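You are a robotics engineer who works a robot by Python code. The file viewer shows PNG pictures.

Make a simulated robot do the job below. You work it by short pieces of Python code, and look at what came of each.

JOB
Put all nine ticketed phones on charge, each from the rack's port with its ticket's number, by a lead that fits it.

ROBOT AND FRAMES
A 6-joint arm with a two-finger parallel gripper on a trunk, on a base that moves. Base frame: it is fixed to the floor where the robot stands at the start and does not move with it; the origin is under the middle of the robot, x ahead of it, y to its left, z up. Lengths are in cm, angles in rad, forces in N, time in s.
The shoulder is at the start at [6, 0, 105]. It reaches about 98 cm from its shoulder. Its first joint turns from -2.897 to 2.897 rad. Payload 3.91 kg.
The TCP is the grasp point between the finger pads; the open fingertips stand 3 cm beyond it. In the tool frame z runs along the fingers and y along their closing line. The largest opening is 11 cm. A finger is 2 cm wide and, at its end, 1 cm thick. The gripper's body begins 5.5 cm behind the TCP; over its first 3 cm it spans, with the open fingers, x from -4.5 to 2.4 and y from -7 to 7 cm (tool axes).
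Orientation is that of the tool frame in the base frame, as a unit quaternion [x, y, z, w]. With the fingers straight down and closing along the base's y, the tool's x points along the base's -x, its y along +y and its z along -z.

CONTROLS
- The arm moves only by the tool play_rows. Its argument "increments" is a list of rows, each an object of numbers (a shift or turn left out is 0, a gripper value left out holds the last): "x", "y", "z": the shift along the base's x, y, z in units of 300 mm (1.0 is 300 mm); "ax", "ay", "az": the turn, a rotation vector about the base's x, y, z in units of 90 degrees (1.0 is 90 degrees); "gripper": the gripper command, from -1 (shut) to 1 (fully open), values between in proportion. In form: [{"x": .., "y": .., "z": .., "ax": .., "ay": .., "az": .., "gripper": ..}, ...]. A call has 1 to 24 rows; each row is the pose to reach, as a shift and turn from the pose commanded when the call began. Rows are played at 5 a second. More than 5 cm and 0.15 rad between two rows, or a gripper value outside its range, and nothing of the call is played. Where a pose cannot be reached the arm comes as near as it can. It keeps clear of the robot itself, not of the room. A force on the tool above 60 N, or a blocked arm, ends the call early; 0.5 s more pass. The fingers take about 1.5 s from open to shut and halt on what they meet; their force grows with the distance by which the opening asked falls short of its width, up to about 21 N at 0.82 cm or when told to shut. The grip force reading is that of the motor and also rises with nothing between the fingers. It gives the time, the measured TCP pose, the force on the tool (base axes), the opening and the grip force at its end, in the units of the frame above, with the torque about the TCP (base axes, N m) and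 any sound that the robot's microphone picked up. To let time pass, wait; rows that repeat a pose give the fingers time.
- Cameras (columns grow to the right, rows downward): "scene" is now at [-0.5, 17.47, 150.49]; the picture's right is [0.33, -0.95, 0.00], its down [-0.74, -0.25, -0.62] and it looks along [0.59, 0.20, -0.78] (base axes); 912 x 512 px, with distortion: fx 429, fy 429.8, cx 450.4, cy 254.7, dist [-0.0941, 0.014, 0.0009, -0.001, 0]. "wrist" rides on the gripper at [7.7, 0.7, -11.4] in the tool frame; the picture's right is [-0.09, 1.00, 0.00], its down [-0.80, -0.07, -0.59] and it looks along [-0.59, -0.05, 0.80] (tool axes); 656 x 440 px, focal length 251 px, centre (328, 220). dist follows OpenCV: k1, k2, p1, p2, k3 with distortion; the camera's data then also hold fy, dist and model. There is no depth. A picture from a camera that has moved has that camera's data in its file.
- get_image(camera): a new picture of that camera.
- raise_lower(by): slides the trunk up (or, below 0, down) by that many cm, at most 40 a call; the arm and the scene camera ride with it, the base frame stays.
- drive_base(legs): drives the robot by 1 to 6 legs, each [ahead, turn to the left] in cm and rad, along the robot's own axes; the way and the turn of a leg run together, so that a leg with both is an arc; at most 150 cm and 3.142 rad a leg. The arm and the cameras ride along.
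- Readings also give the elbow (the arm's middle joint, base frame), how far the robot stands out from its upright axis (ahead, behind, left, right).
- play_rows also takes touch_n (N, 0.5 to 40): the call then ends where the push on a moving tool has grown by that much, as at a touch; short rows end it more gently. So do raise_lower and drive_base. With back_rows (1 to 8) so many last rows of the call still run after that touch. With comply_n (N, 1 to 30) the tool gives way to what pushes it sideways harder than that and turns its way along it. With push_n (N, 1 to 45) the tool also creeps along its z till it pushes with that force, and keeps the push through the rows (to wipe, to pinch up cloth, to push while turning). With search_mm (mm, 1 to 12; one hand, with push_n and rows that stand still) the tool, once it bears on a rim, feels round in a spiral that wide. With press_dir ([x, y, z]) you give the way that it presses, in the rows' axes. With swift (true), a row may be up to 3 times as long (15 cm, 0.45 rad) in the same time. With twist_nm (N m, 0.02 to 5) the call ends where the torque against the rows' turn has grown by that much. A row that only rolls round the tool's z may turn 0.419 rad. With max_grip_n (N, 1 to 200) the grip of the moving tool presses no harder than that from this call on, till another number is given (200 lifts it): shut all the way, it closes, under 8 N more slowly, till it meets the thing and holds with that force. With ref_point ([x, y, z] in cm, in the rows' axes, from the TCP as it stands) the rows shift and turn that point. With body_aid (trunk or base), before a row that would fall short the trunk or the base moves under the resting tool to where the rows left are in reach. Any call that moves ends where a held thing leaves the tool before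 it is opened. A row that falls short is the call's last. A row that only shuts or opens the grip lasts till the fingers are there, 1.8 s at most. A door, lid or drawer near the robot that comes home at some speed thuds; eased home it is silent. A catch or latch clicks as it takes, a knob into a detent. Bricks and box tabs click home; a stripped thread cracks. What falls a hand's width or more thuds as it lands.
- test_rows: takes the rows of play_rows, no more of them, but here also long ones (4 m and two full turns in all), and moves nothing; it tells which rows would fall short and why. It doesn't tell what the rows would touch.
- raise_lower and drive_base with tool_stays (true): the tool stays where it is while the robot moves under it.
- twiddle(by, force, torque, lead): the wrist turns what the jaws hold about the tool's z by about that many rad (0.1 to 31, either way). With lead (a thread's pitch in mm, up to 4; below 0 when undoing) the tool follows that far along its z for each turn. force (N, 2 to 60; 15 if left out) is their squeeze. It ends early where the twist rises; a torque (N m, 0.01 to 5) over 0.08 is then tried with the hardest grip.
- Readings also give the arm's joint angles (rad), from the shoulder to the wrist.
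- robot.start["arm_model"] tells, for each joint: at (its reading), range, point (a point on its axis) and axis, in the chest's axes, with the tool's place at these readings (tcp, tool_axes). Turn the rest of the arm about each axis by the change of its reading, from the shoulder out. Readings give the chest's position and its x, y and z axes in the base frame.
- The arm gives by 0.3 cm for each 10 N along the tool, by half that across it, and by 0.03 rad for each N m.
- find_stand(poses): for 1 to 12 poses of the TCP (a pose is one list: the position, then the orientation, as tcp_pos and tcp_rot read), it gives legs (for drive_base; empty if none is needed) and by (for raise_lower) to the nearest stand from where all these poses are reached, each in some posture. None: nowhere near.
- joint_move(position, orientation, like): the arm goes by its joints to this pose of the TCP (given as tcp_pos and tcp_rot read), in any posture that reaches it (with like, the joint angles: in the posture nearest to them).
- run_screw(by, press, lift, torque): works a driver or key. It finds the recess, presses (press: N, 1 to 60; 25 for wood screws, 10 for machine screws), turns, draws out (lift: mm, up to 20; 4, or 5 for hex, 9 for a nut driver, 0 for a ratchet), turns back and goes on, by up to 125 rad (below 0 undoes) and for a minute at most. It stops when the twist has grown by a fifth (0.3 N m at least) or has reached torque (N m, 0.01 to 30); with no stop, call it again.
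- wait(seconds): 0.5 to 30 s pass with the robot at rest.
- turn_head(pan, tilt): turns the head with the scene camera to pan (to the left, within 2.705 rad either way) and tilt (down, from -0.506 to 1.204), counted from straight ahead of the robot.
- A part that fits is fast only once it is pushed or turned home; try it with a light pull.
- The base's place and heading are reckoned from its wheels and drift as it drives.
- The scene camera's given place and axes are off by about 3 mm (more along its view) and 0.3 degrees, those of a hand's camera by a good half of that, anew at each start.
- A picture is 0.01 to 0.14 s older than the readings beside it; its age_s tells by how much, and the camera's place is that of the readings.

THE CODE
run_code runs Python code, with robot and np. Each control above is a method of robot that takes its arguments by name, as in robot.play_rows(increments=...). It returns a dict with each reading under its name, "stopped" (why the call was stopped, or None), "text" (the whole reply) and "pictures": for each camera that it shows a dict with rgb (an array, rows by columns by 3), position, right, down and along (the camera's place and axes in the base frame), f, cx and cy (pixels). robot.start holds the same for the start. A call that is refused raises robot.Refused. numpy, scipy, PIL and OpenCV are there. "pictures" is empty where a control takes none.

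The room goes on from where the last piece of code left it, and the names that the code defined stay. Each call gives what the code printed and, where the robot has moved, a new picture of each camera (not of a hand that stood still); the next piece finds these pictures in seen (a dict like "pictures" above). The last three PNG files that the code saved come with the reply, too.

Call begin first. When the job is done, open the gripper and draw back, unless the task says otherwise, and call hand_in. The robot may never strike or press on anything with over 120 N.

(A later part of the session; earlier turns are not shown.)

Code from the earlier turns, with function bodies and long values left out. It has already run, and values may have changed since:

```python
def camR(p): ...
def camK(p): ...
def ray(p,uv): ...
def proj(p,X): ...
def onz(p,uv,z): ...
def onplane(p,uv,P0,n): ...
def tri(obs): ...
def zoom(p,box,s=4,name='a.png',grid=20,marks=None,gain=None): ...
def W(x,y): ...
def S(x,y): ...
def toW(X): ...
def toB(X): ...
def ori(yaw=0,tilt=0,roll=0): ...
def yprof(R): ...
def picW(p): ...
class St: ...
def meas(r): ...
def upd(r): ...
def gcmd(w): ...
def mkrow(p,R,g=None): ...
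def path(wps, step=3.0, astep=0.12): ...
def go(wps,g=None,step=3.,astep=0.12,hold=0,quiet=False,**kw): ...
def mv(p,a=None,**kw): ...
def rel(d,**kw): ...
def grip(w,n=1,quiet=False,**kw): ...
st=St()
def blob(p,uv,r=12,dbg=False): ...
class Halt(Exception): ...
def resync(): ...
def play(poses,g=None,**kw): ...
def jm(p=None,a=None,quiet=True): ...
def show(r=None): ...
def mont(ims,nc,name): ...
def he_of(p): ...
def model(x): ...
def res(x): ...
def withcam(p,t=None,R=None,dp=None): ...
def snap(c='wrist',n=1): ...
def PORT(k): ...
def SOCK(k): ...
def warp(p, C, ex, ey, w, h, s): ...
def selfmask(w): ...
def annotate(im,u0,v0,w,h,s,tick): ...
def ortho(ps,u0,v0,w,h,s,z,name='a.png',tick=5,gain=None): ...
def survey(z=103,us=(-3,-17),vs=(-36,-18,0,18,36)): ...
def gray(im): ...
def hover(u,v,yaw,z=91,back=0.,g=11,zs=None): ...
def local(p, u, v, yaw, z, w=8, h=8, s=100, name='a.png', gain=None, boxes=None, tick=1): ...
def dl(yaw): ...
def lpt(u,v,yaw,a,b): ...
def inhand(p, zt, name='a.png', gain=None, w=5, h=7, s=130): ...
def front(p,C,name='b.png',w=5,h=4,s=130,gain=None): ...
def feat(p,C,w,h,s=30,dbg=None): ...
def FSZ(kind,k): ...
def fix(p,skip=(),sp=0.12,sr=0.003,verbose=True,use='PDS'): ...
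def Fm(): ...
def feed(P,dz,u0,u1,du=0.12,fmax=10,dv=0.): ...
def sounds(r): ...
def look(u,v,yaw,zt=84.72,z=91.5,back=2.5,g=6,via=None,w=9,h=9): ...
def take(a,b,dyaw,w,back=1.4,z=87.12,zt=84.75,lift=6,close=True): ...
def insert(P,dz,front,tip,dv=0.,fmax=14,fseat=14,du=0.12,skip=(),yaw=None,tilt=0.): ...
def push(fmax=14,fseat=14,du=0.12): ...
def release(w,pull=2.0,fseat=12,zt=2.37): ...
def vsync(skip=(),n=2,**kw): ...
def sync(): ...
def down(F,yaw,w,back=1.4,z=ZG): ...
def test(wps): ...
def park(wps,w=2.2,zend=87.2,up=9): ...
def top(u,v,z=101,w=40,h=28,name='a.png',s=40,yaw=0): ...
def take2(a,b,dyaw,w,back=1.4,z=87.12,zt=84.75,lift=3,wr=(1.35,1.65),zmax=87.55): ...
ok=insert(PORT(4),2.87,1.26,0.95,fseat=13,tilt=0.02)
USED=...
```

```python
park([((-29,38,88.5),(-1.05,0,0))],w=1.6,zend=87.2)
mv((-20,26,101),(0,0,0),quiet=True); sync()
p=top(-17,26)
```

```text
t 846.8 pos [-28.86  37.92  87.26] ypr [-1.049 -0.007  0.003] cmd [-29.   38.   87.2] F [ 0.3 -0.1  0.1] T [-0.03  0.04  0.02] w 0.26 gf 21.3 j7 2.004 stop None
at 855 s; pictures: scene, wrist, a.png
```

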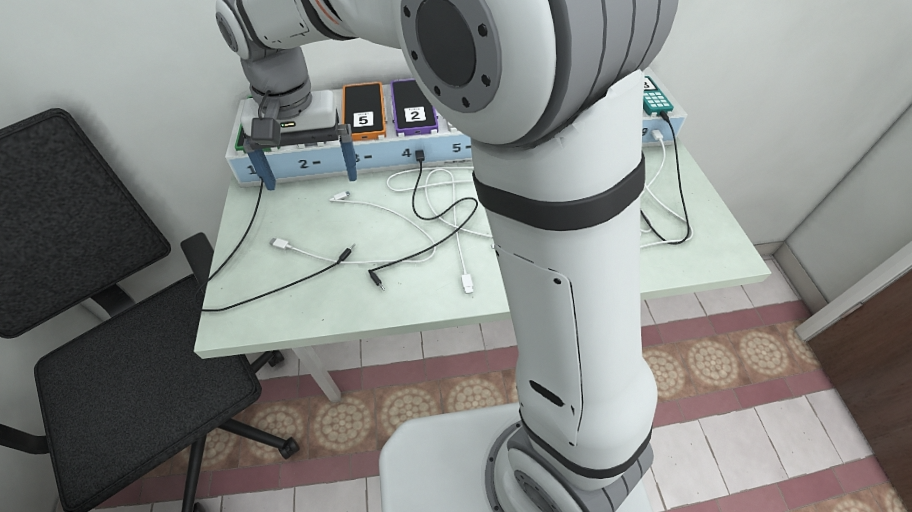

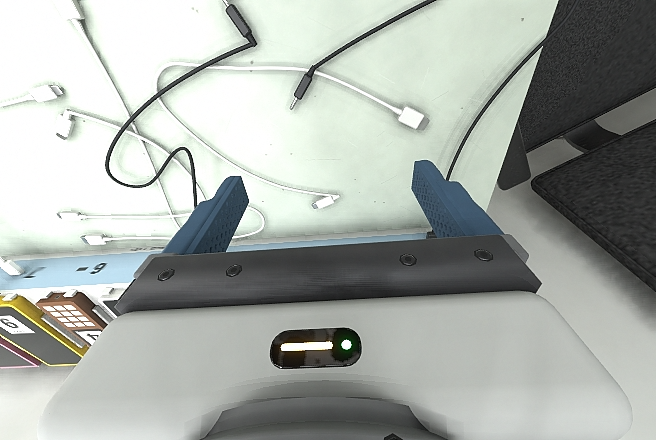

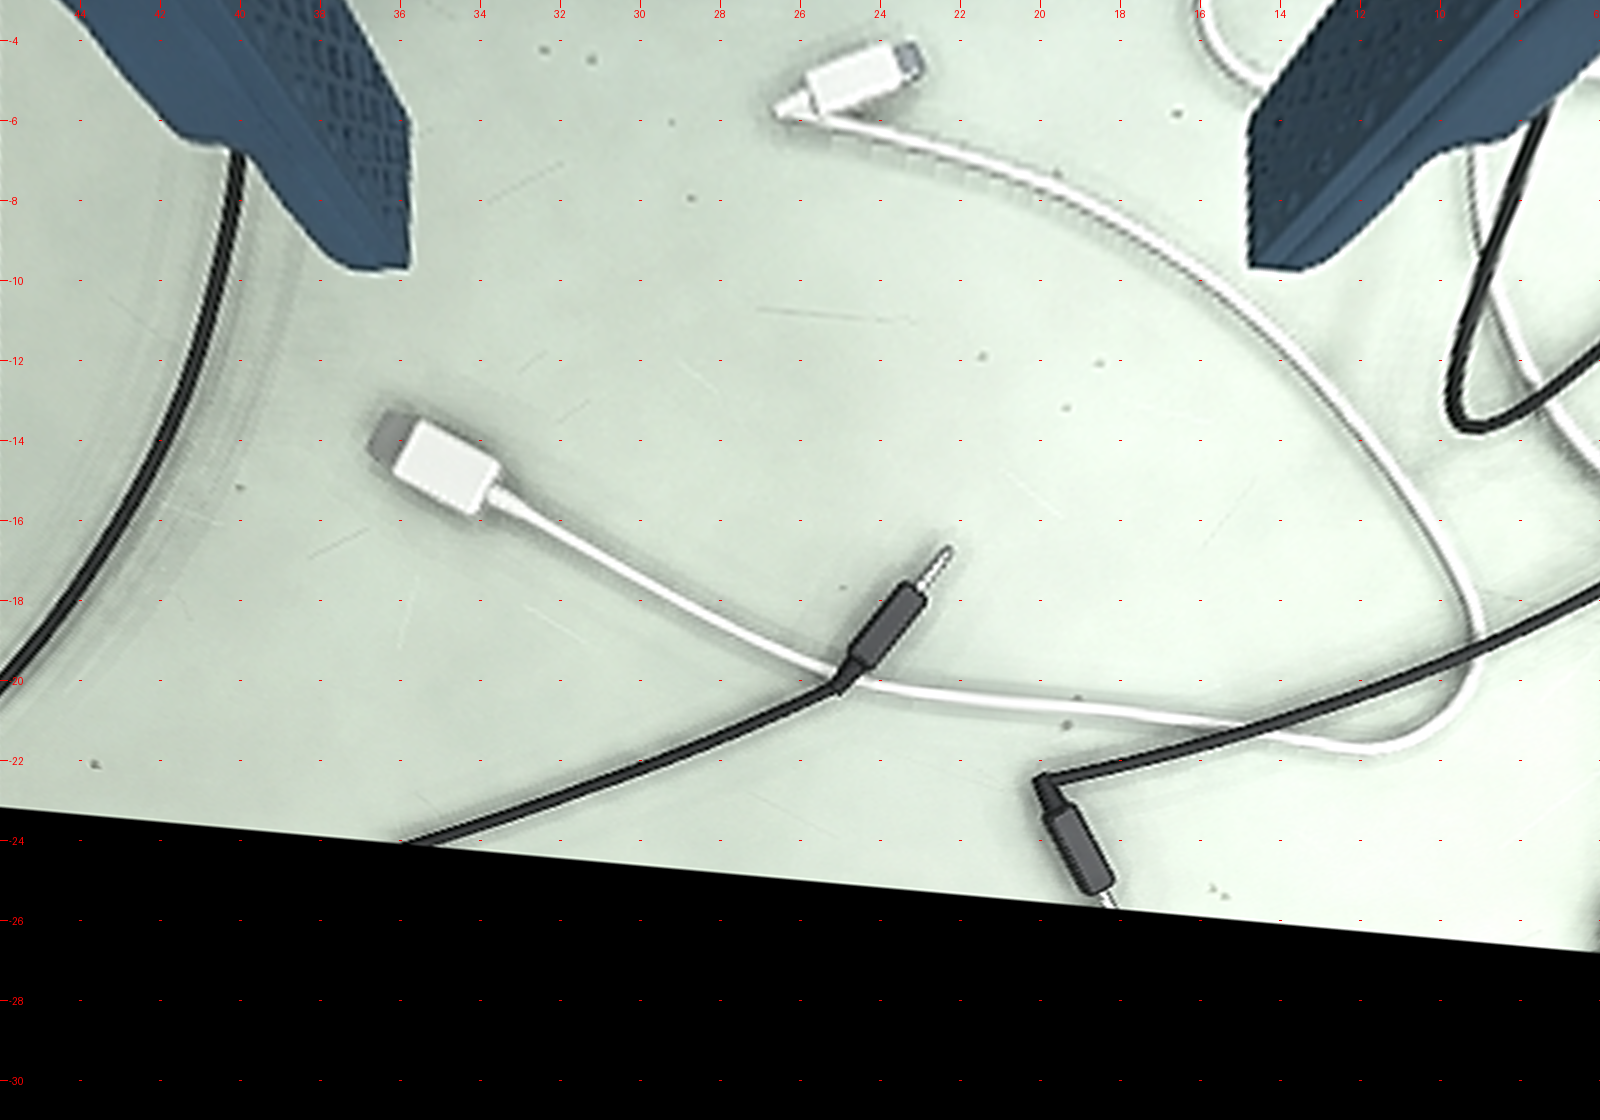

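```python
st.look=(-18.6,23.8,-0.64)
mv((-18.6,23.8,94),(-0.64,0,0),g=2.0,quiet=True)
take2(1.2,0.0,0,2.0,back=0.5,z=87.2,zt=84.83,lift=3,wr=(0.7,1.0))
park([((-24,24.5,90.2),(-1.1,0,0)),((-28.5,23.5,89.5),(-1.5,0,0))],w=2.0,zend=87.25)
mv((-16,30,99),(0.5,0,0),quiet=True); sync()
p=look(-14.6,34.8,1.02,g=4,back=2)
```

```text
t 860.9 pos [-17.97  23.42  87.22] ypr [-0.64  -0.     0.002] cmd [-18.04  23.38  87.2 ] F [ 0.1  0.4 -0.1] T [-0.   -0.04 -0.04] w 2.04 gf 0.0 j7 1.206 stop None
t 862.1 pos [-18.01  23.43  87.19] ypr [-0.64  -0.     0.002] cmd [-18.04  23.38  87.2 ] F [-0.2  0.5  0.3] T [ 0.04 -0.    0.01] w 0.76 gf 21.1 j7 1.206 stop None
t 867.7 pos [-28.45  23.35  87.33] ypr [-1.495  0.004 -0.   ] cmd [-28.5   23.5   87.25] F [-0.1 -0.2  0. ] T [-0.01  0.02  0.04] w 0.76 gf 20.7 j7 2.224 stop None
at 877 s; pictures: scene, wrist, a.png
```

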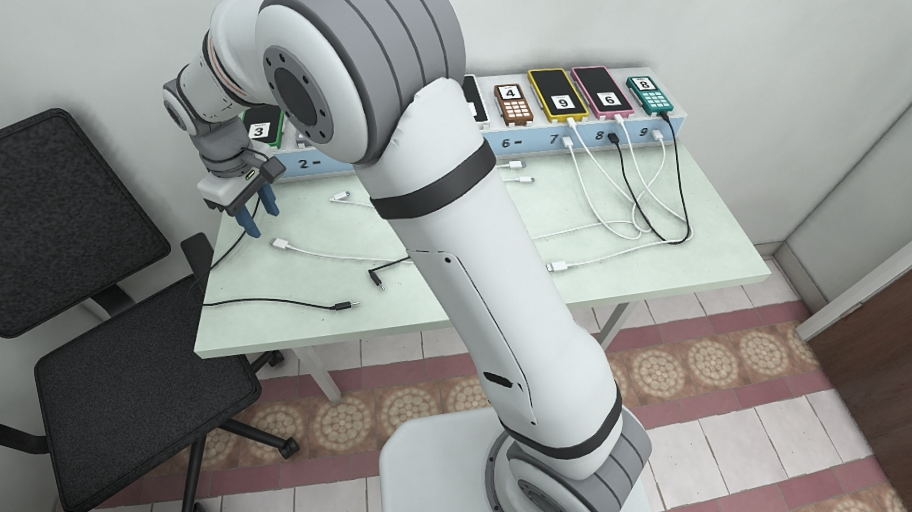

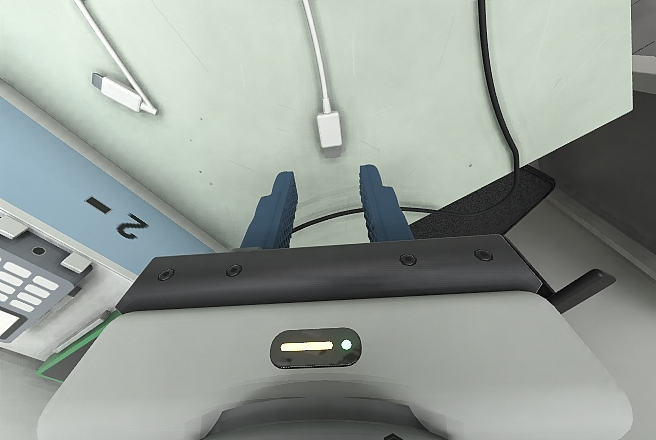

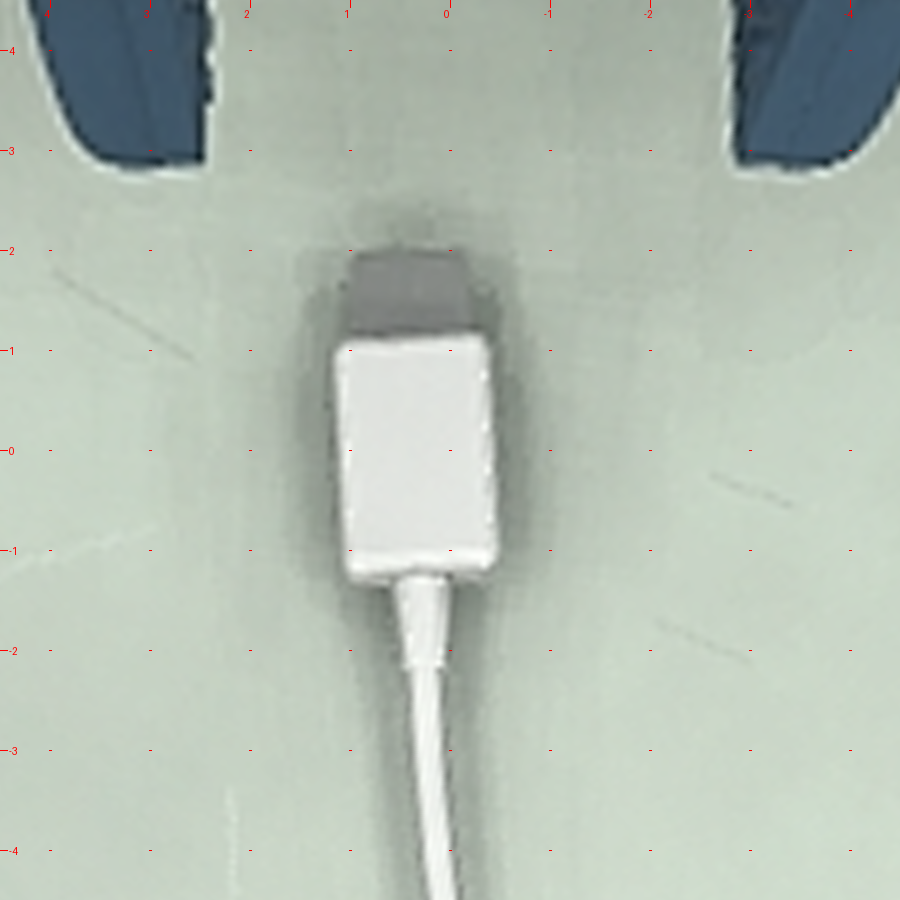

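```python
p=look(-9.0,17.5,1.03,zt=84.2,g=3,back=2,via=[((-12,22,98),(1.03,0,0))])
```

```text
at 881 s; pictures: scene, wrist, a.png
```

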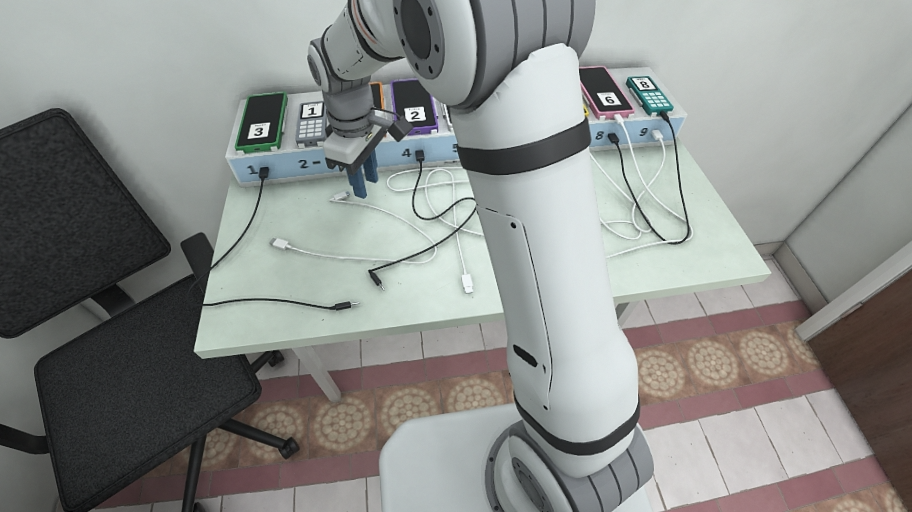

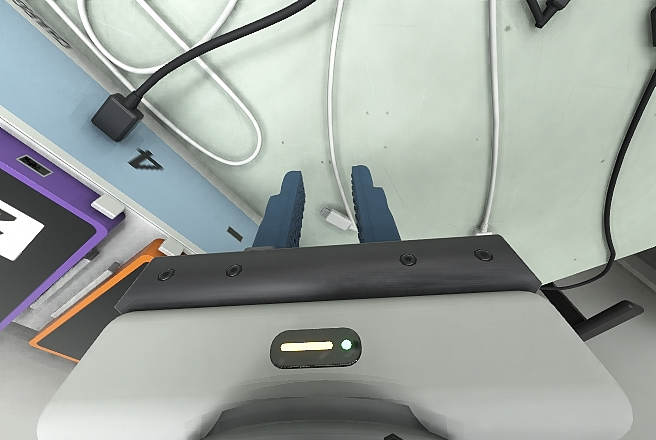

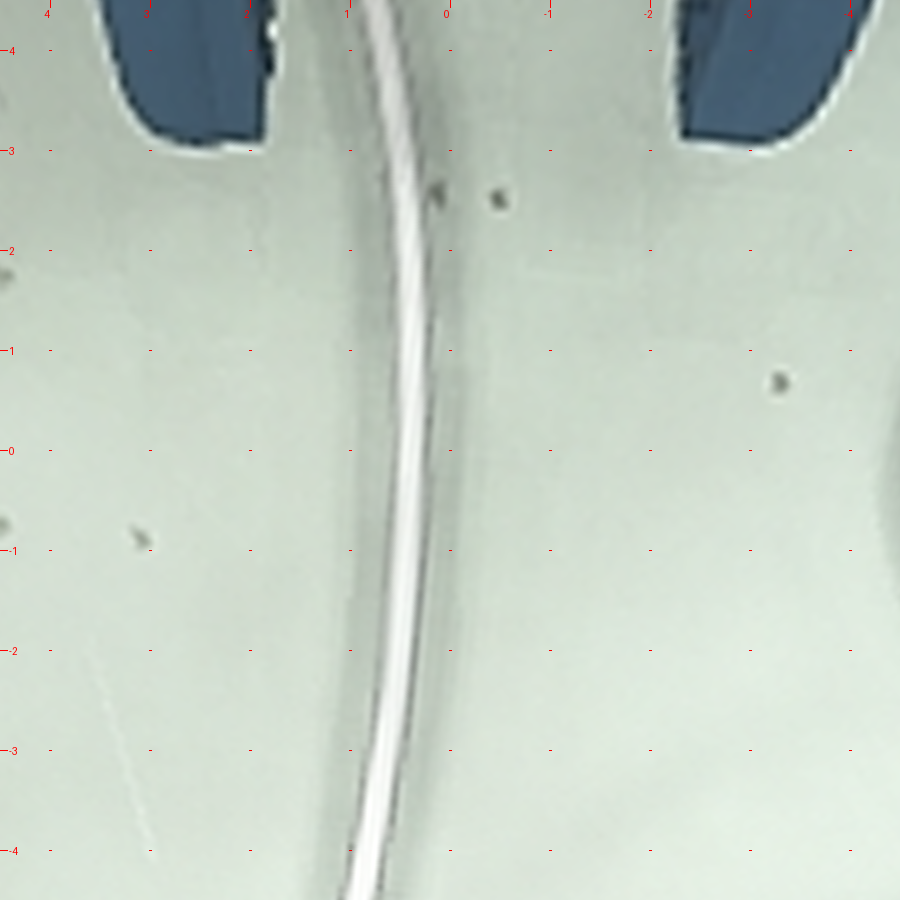

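```python
take2(2.0,0.4,0.06,1.6,back=0,z=87.05,zt=84.3,lift=1.5,wr=(0.05,0.5))
go([((-17.5,15.5,88.6),(0.65,0,0))],step=0.7,astep=0.06,hold=3)
inhand(snap(),4,'b.png',w=10,h=12,s=50)
park([((-17.5,15.5,88),(0.65,0,0))],w=1.6,zend=87.3)
p=top(-13,22)
```

```text
t 885.0 pos [-8.3  19.4  86.97] ypr [ 1.088 -0.     0.   ] cmd [-8.31 19.42 87.05] F [-0.  -0.5  0.3] T [-0.04  0.02  0.01] w 1.58 gf 0.1 j7 -0.686 stop None
t 886.2 pos [-8.29 19.41 86.94] ypr [ 1.088 -0.     0.   ] cmd [-8.31 19.42 87.05] F [ 0.1 -0.2  0.2] T [-0.   -0.02  0.03] w 0.25 gf 21.1 j7 -0.686 stop None
t 890.8 pos [-17.47  15.53  88.61] ypr [ 0.651  0.004 -0.001] cmd [-17.5  15.5  88.6] F [ 0.  -0.2  0.2] T [ 0.01  0.01 -0.03] w 0.25 gf 20.9 j7 -0.251 stop None
t 892.7 pos [-17.44  15.56  87.37] ypr [ 0.651  0.004 -0.001] cmd [-17.5  15.5  87.3] F [-0.3  0.1 -0. ] T [0.06 0.01 0.03] w 0.25 gf 21.2 j7 -0.25 stop None
at 898 s; pictures: scene, wrist, b.png, a.png
```

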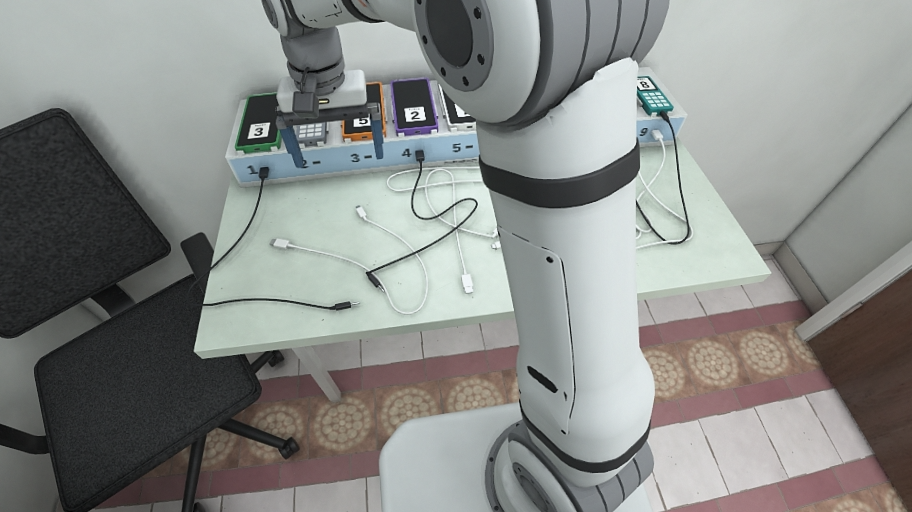

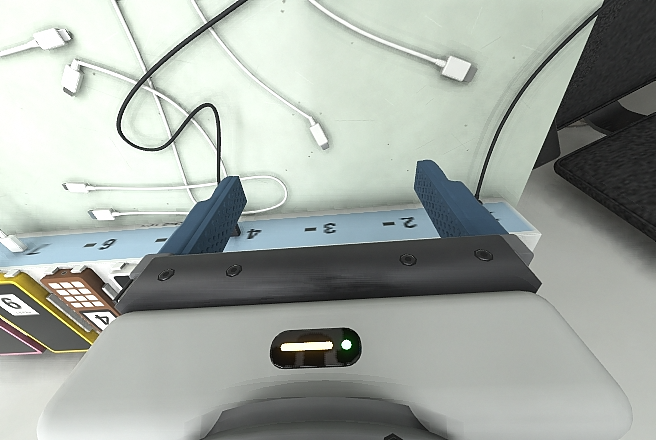

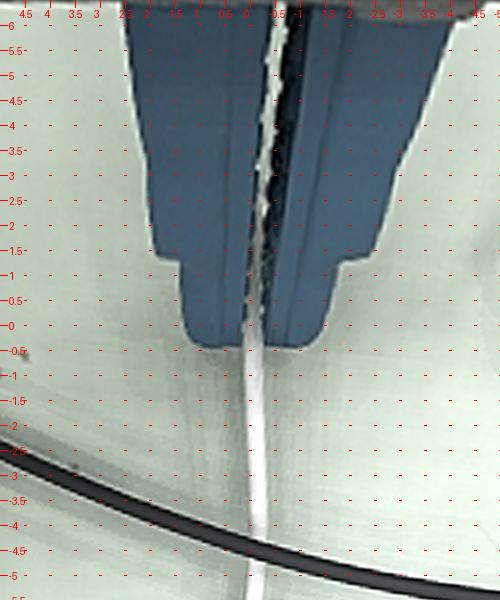

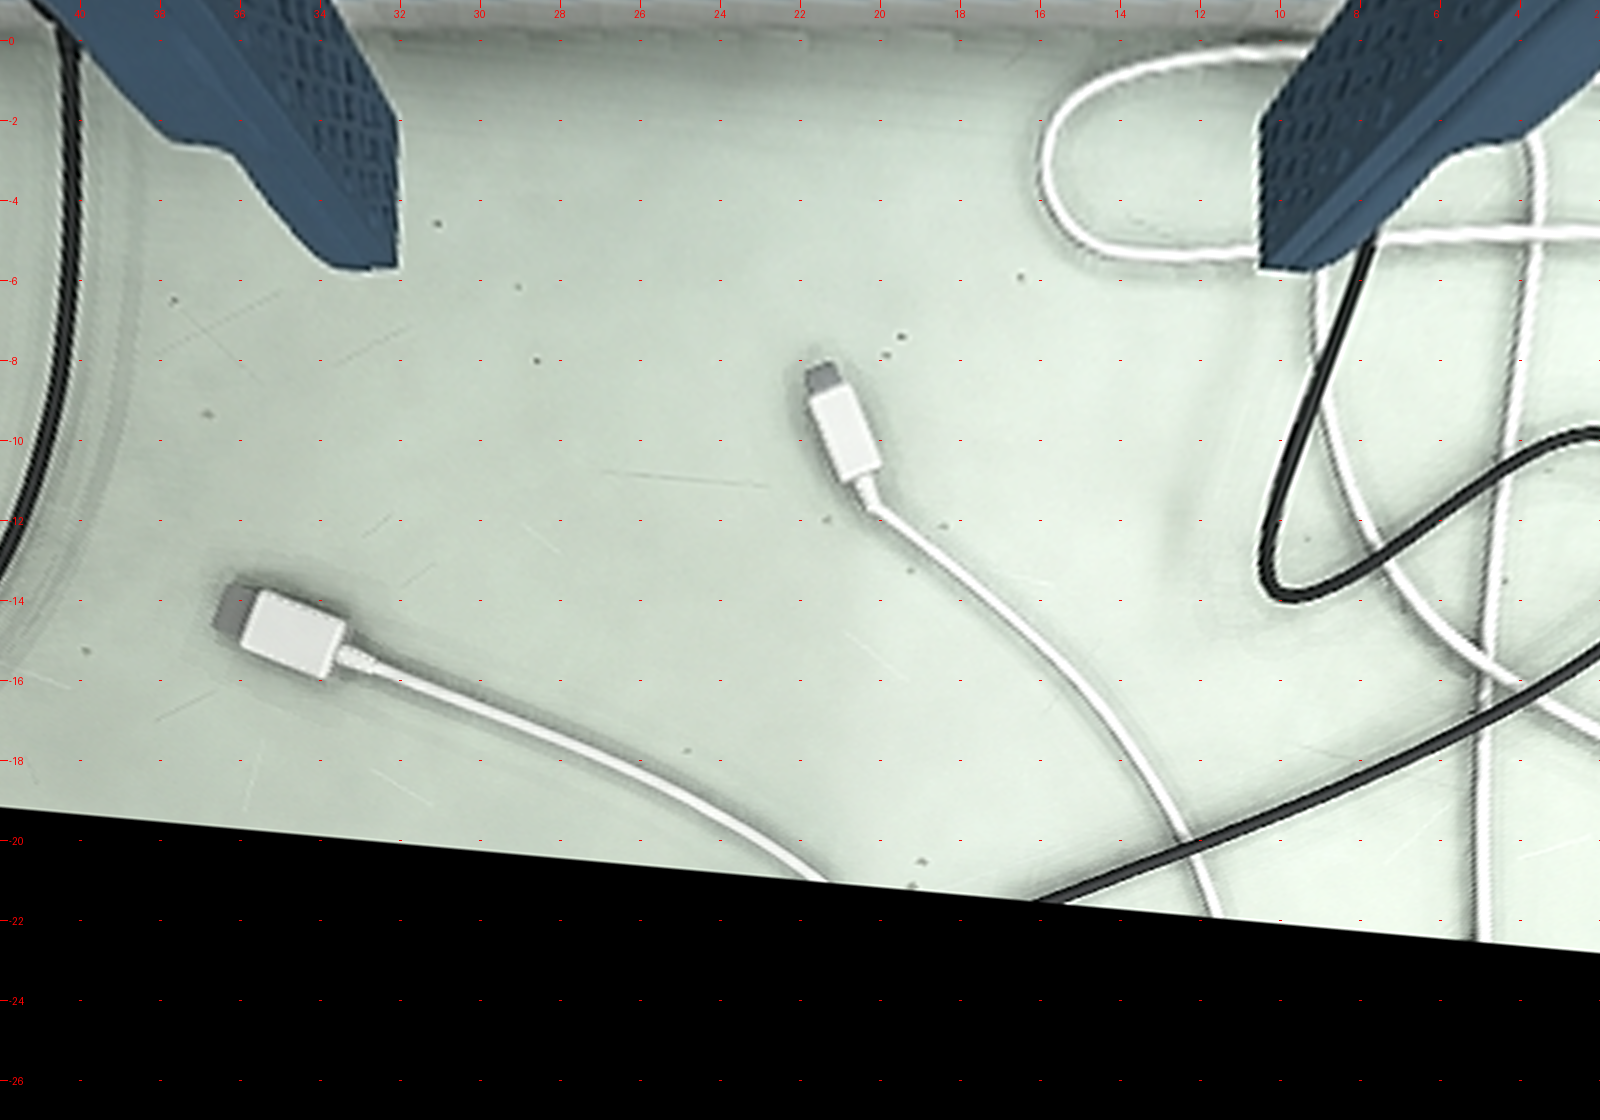

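```python
sync()
p=look(-9.8,20.9,0.4,zt=84.63,g=3,back=2)
```

```text
at 901 s; pictures: scene, wrist, a.png
```

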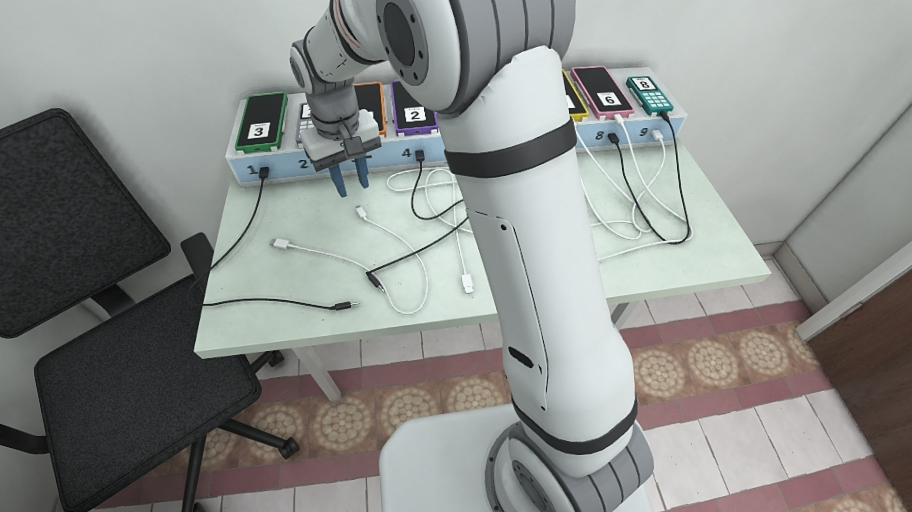

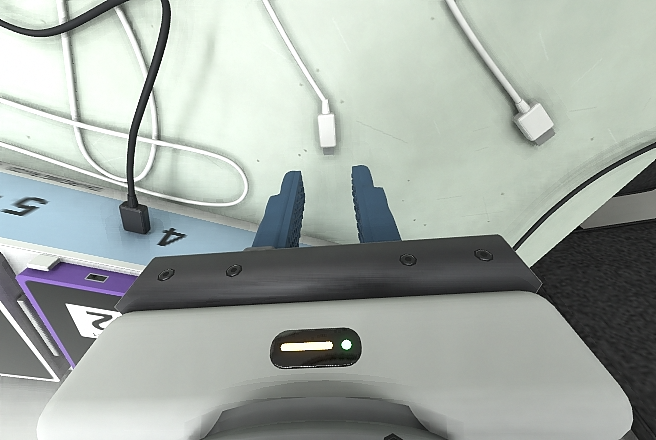

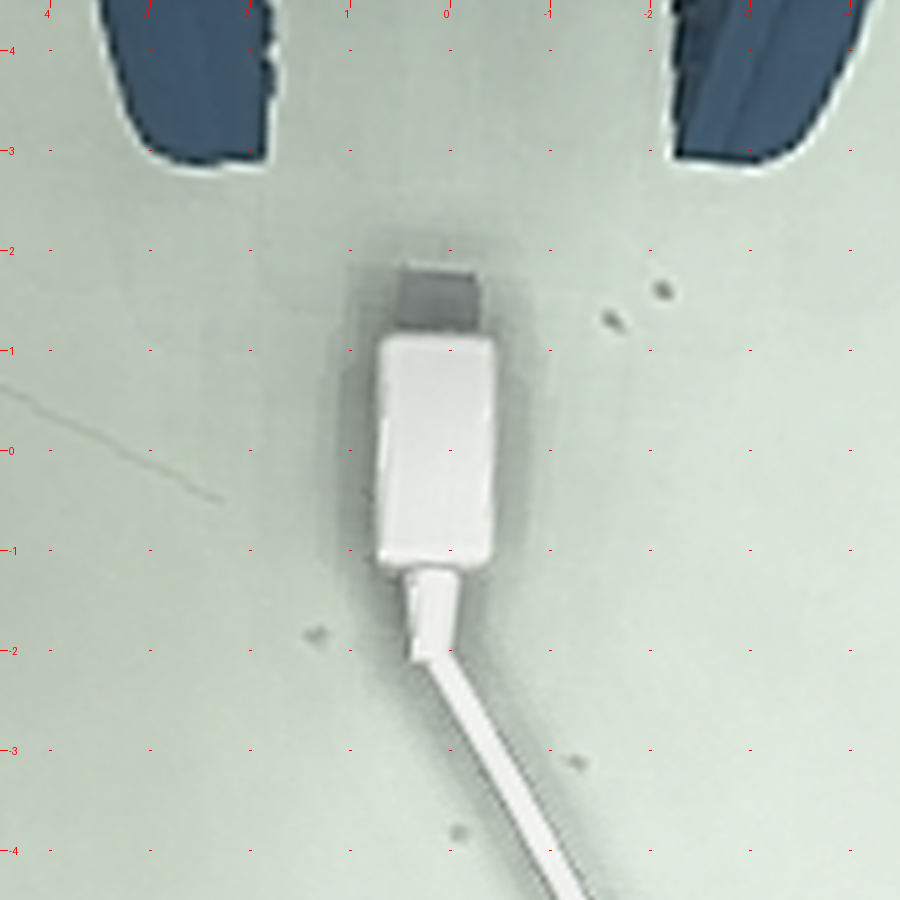

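```python
take(1.19,0.13,-0.015,2.2,back=1.45,z=87.1,zt=84.63,lift=5)
go([((-6,16,96),(0.2,0,0)),((-4,9.2,96),(0,0,0))],step=1.0,astep=0.08,hold=2)
p=snap(n=2); inhand(p,2.47,'b.png')
```

```text
t 905.6 pos [-10.1   21.    86.94] ypr [ 0.386 -0.001 -0.002] cmd [-10.1   20.94  87.1 ] F [0.6 0.2 0.2] T [ 0.02 -0.01 -0.02] w 2.24 gf 0.0 j7 0.059 stop None
t 906.9 pos [-10.09  21.    86.92] ypr [ 0.386 -0.001 -0.002] cmd [-10.1   20.94  87.1 ] F [ 0.2 -0.1  0. ] T [-0.01 -0.01  0.01] w 1.12 gf 20.8 j7 0.059 stop None
t 908.4 pos [-10.18  20.94  92.01] ypr [ 0.386 -0.     0.   ] cmd [-10.1   20.94  92.1 ] F [-0.  -0.2 -0.3] T [-0.04  0.01  0.  ] w 1.12 gf 21.0 j7 0.059 stop None
t 912.1 pos [-3.9   9.21 95.93] ypr [0.004 0.001 0.002] cmd [-4.   9.2 96. ] F [ 0.1 -0.2 -0.2] T [-0.02  0.03  0.04] w 1.12 gf 20.9 j7 0.187 stop None
at 912 s; pictures: scene, wrist, a.png, b.png
```

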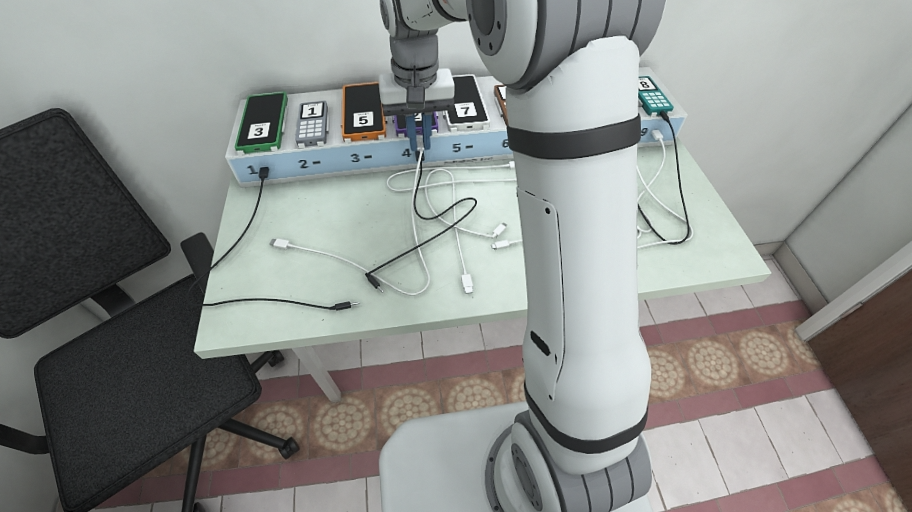

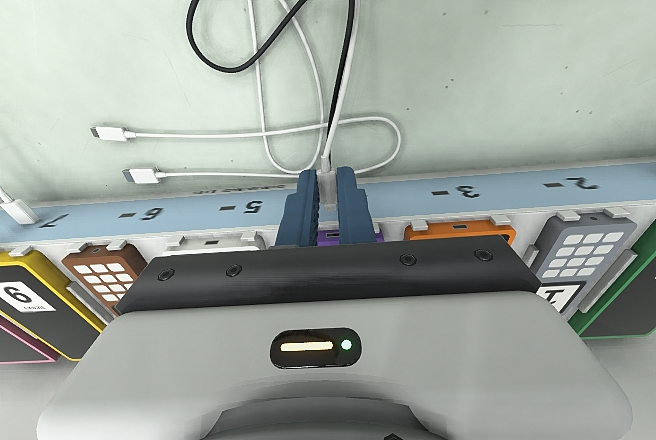

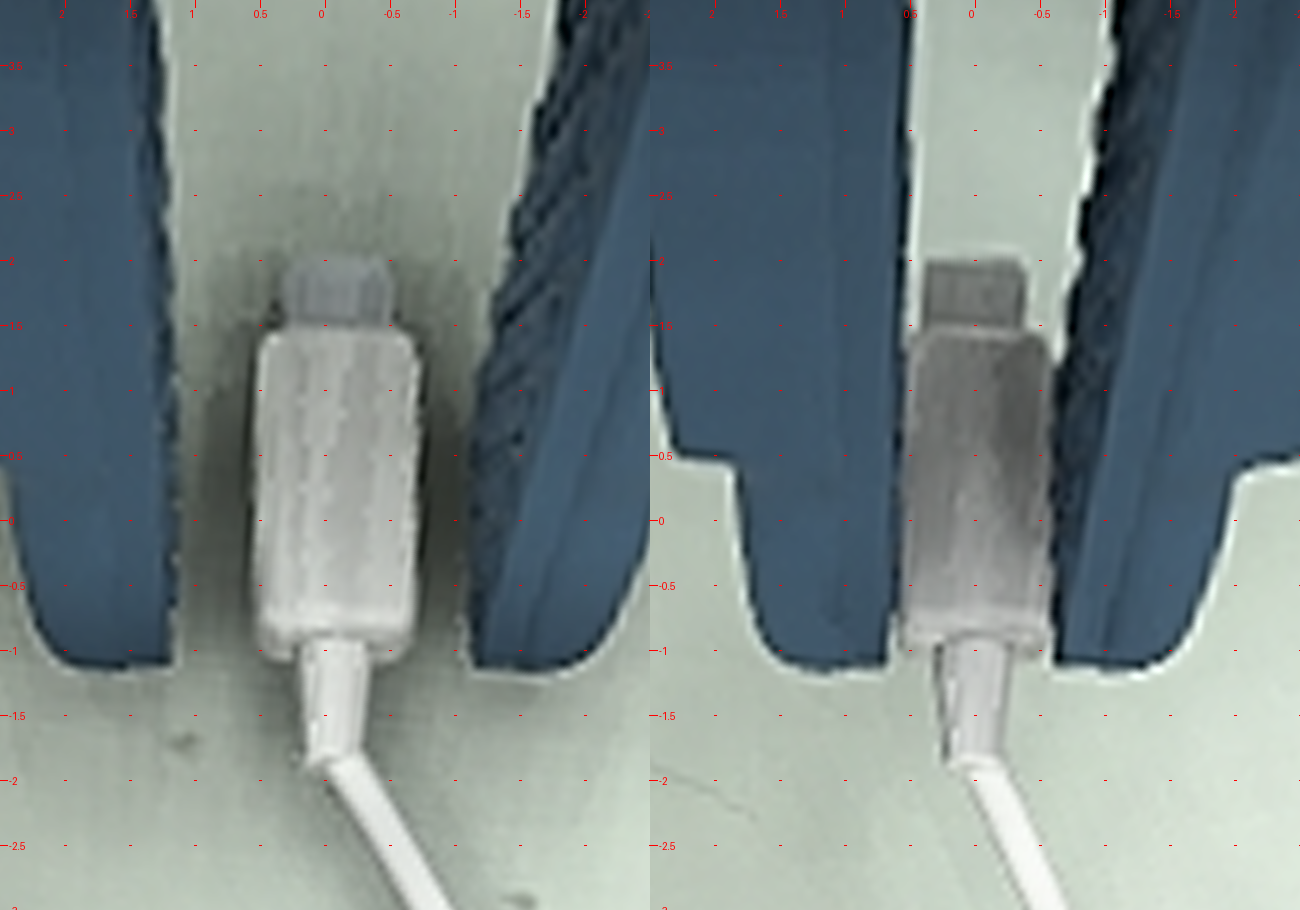

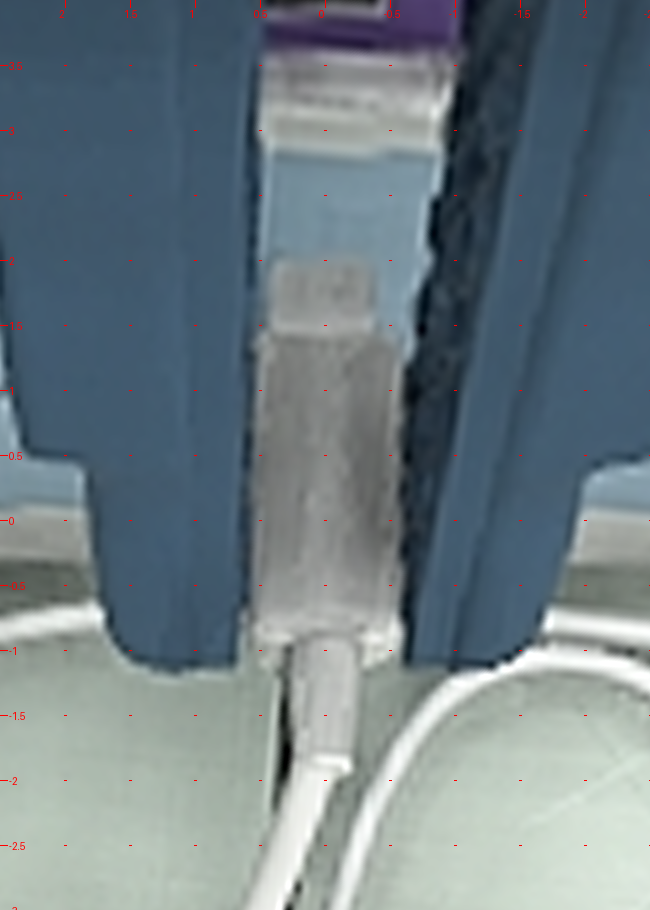

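```python
ok=insert(SOCK(4),2.67,1.45,0.7,fmax=12.5,fseat=12,du=0.1)
if ok and release(2.3,fseat=10,zt=2.47):
    USED+=[('S',4)]; sync()
    p=look(-14.8,34.7,1.2,g=4,back=2,via=[((-14,30,102),(0.8,0,0))])
else: mont([inhand(q,2.47,None) for q in (st.q0,snap(n=2))],3,'a.png')
```

```text
fix [-0.034 -0.032  0.001] [ 0.002  0.002 -0.   ] P2(0.0,0.1) D2(0.6,-0.1) S2(-0.5,0.2) P3(-0.0,0.1) D3(0.1,-0.2) S3(-0.1,-0.1) S4(0.1,-0.1) P5(0.1,0.1) D5(-0.1,-0.1) S5(-0.0,0.0) P6(0.1,0.1) D6(-0.4,-0.1)
fix [0.009 0.023 0.004] [0.003 0.002 0.001] P2(-0.0,0.1) D2(0.7,-0.1) S2(-1.0,0.0) P3(0.1,0.1) D3(0.5,-0.2) S3(-0.0,-0.1) S4(-0.4,-0.0) P5(0.3,0.1) D5(-0.2,-0.1) S5(0.3,0.0) P6(0.1,0.1) D6(-0.5,-0.1)
gap 0.85 meas 0.79 F [ 0.1  0.  -0. ] dv 0.00 dz 2.67 w 1.12
gap 0.75 meas 0.82 F [-0.3  0.   0.3] dv 0.00 dz 2.67 w 1.12
gap 0.65 meas 0.72 F [-1.3 -0.1  0.3] dv 0.00 dz 2.67 w 1.12
gap 0.55 meas 0.58 F [-1.8  0.6  0.3] dv 0.00 dz 2.67 w 1.12
gap 0.45 meas 0.53 F [-2.3  0.3  0.5] dv 0.00 dz 2.67 w 1.12
gap 0.35 meas 0.43 F [-4.8 -0.9 -0.1] dv 0.00 dz 2.67 w 1.12
gap 0.25 meas 0.41 F [-5.9  0.6  0. ] dv -0.01 dz 2.67 w 1.12
gap 0.15 meas 0.41 F [-7.1 -1.1  0.3] dv -0.01 dz 2.67 w 1.12
gap 0.05 meas 0.38 F [-8.   0.7  0.3] dv -0.02 dz 2.67 w 1.12
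gap -0.05 meas 0.13 F [-9.8 -1.3  0.5] dv -0.02 dz 2.67 w 1.12
gap -0.15 meas 0.12 F [-10.5   1.2   1. ] dv -0.03 dz 2.67 w 1.12
gap -0.25 meas -0.07 F [-8.4 -0.8  0.6] dv -0.02 dz 2.69 w 1.12 heard: snap
gap -0.35 meas -0.12 F [-9.3  1.1  0.9] dv -0.03 dz 2.69 w 1.12
gap -0.45 meas -0.13 F [-11.4  -0.9   0.8] dv -0.01 dz 2.70 w 1.12
gap -0.55 meas -0.15 F [-13.4  -0.4  -1.2] dv -0.02 dz 2.72 w 1.12
pull test held: True -0.40/-0.14/-11.2 -0.25/-0.12/-6.4 -0.10/-0.11/-3.6 -0.05/-0.11/-1.0 -0.00/-0.10/-0.9 0.05/-0.07/0.4 0.10/-0.04/2.2 -0.00/-0.06/-0.7 -0.10/-0.04/-1.3 -0.20/-0.05/-3.8 -0.30/-0.06/-6.0 -0.40/-0.07/-8.8 -0.50/-0.07/-11.2 -0.38/-0.07/-8.6 -0.26/-0.06/-5.9 -0.20/-0.05/-3.5 -0.14/-0.05/-3.7 -0.08/-0.04/-0.9
t 947.6 pos [ -1.69   9.29 102.96] ypr [-0.004  0.001  0.002] cmd [ -1.79   9.18 103.  ] F [ 0.3  0.  -1. ] T [-0.01  0.02  0.02] w 2.35 gf 0.0 j7 0.19 stop None
at 953 s; pictures: scene, wrist, b.png, a.png
```

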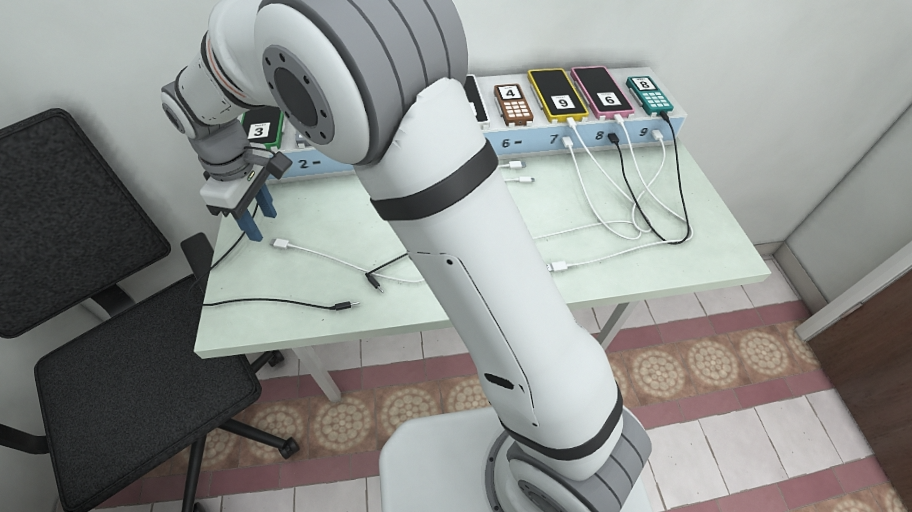

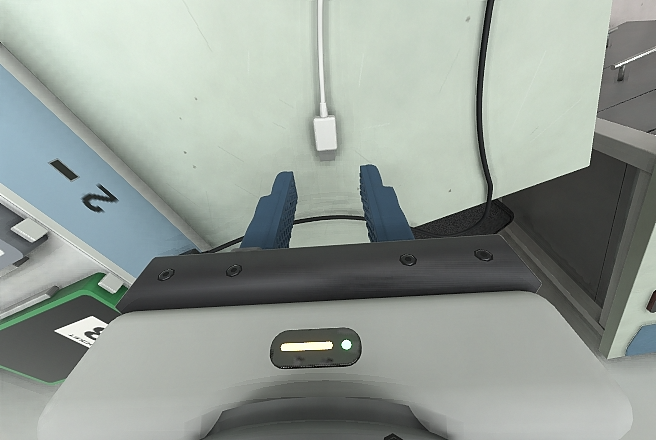

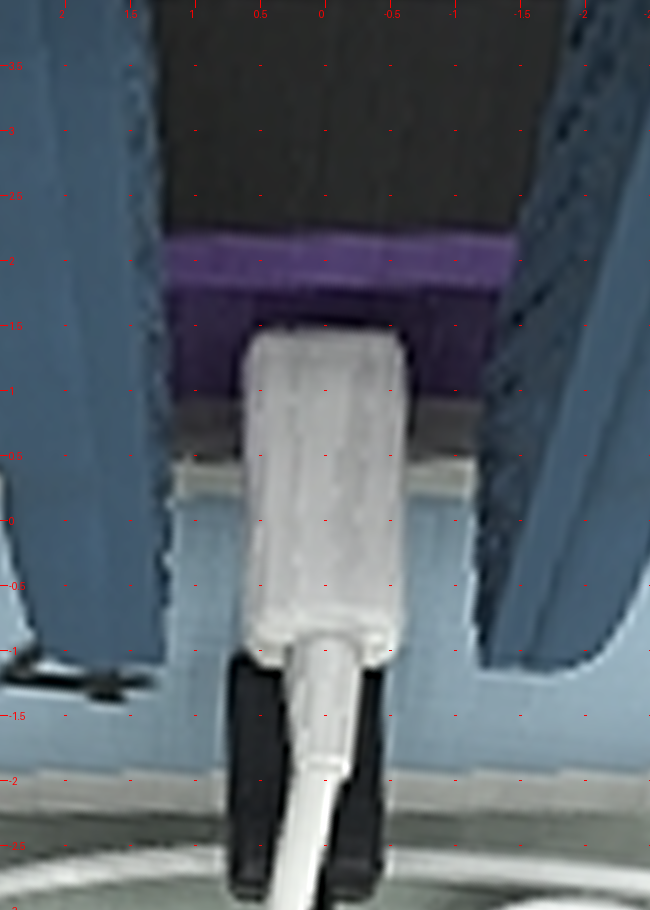

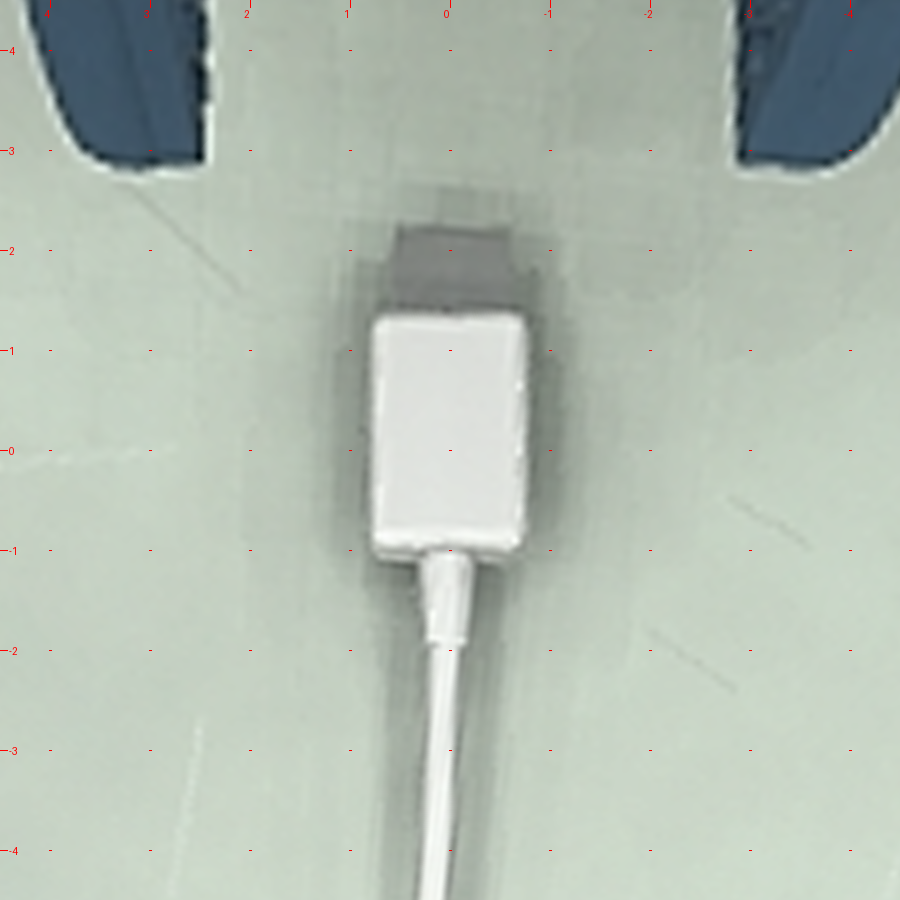

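```python
take(1.38,0.01,-0.005,2.8,lift=4.5)
go([((-9,32,91.6),(0.6,0,0)),((-4.3,28.4,91.6),(0,0,0))],step=1.0,astep=0.08,hold=2)
p=snap(n=2); inhand(p,2.37,'b.png')
```

```text
t 957.2 pos [-14.83  34.66  87.14] ypr [ 1.195 -0.002  0.003] cmd [-14.82  34.69  87.12] F [-0.1  0.1  0. ] T [0.   0.   0.01] w 2.85 gf 0.1 j7 -0.485 stop None
t 958.5 pos [-14.83  34.67  87.11] ypr [ 1.195 -0.002  0.003] cmd [-14.82  34.69  87.12] F [-0.4  0.3  0.7] T [-0.01 -0.02  0.02] w 1.5 gf 20.8 j7 -0.485 stop None
t 960.0 pos [-14.72  34.7   91.56] ypr [ 1.195 -0.002  0.003] cmd [-14.82  34.69  91.62] F [-0.3 -0.1  0.3] T [-0.03  0.03  0.02] w 1.5 gf 20.5 j7 -0.485 stop None
t 963.7 pos [-4.21 28.38 91.54] ypr [-0.002 -0.003  0.003] cmd [-4.3 28.4 91.6] F [ 0.2 -0.  -0.1] T [0.03 0.04 0.  ] w 1.5 gf 21.4 j7 0.513 stop None
at 964 s; pictures: scene, wrist, a.png, b.png
```

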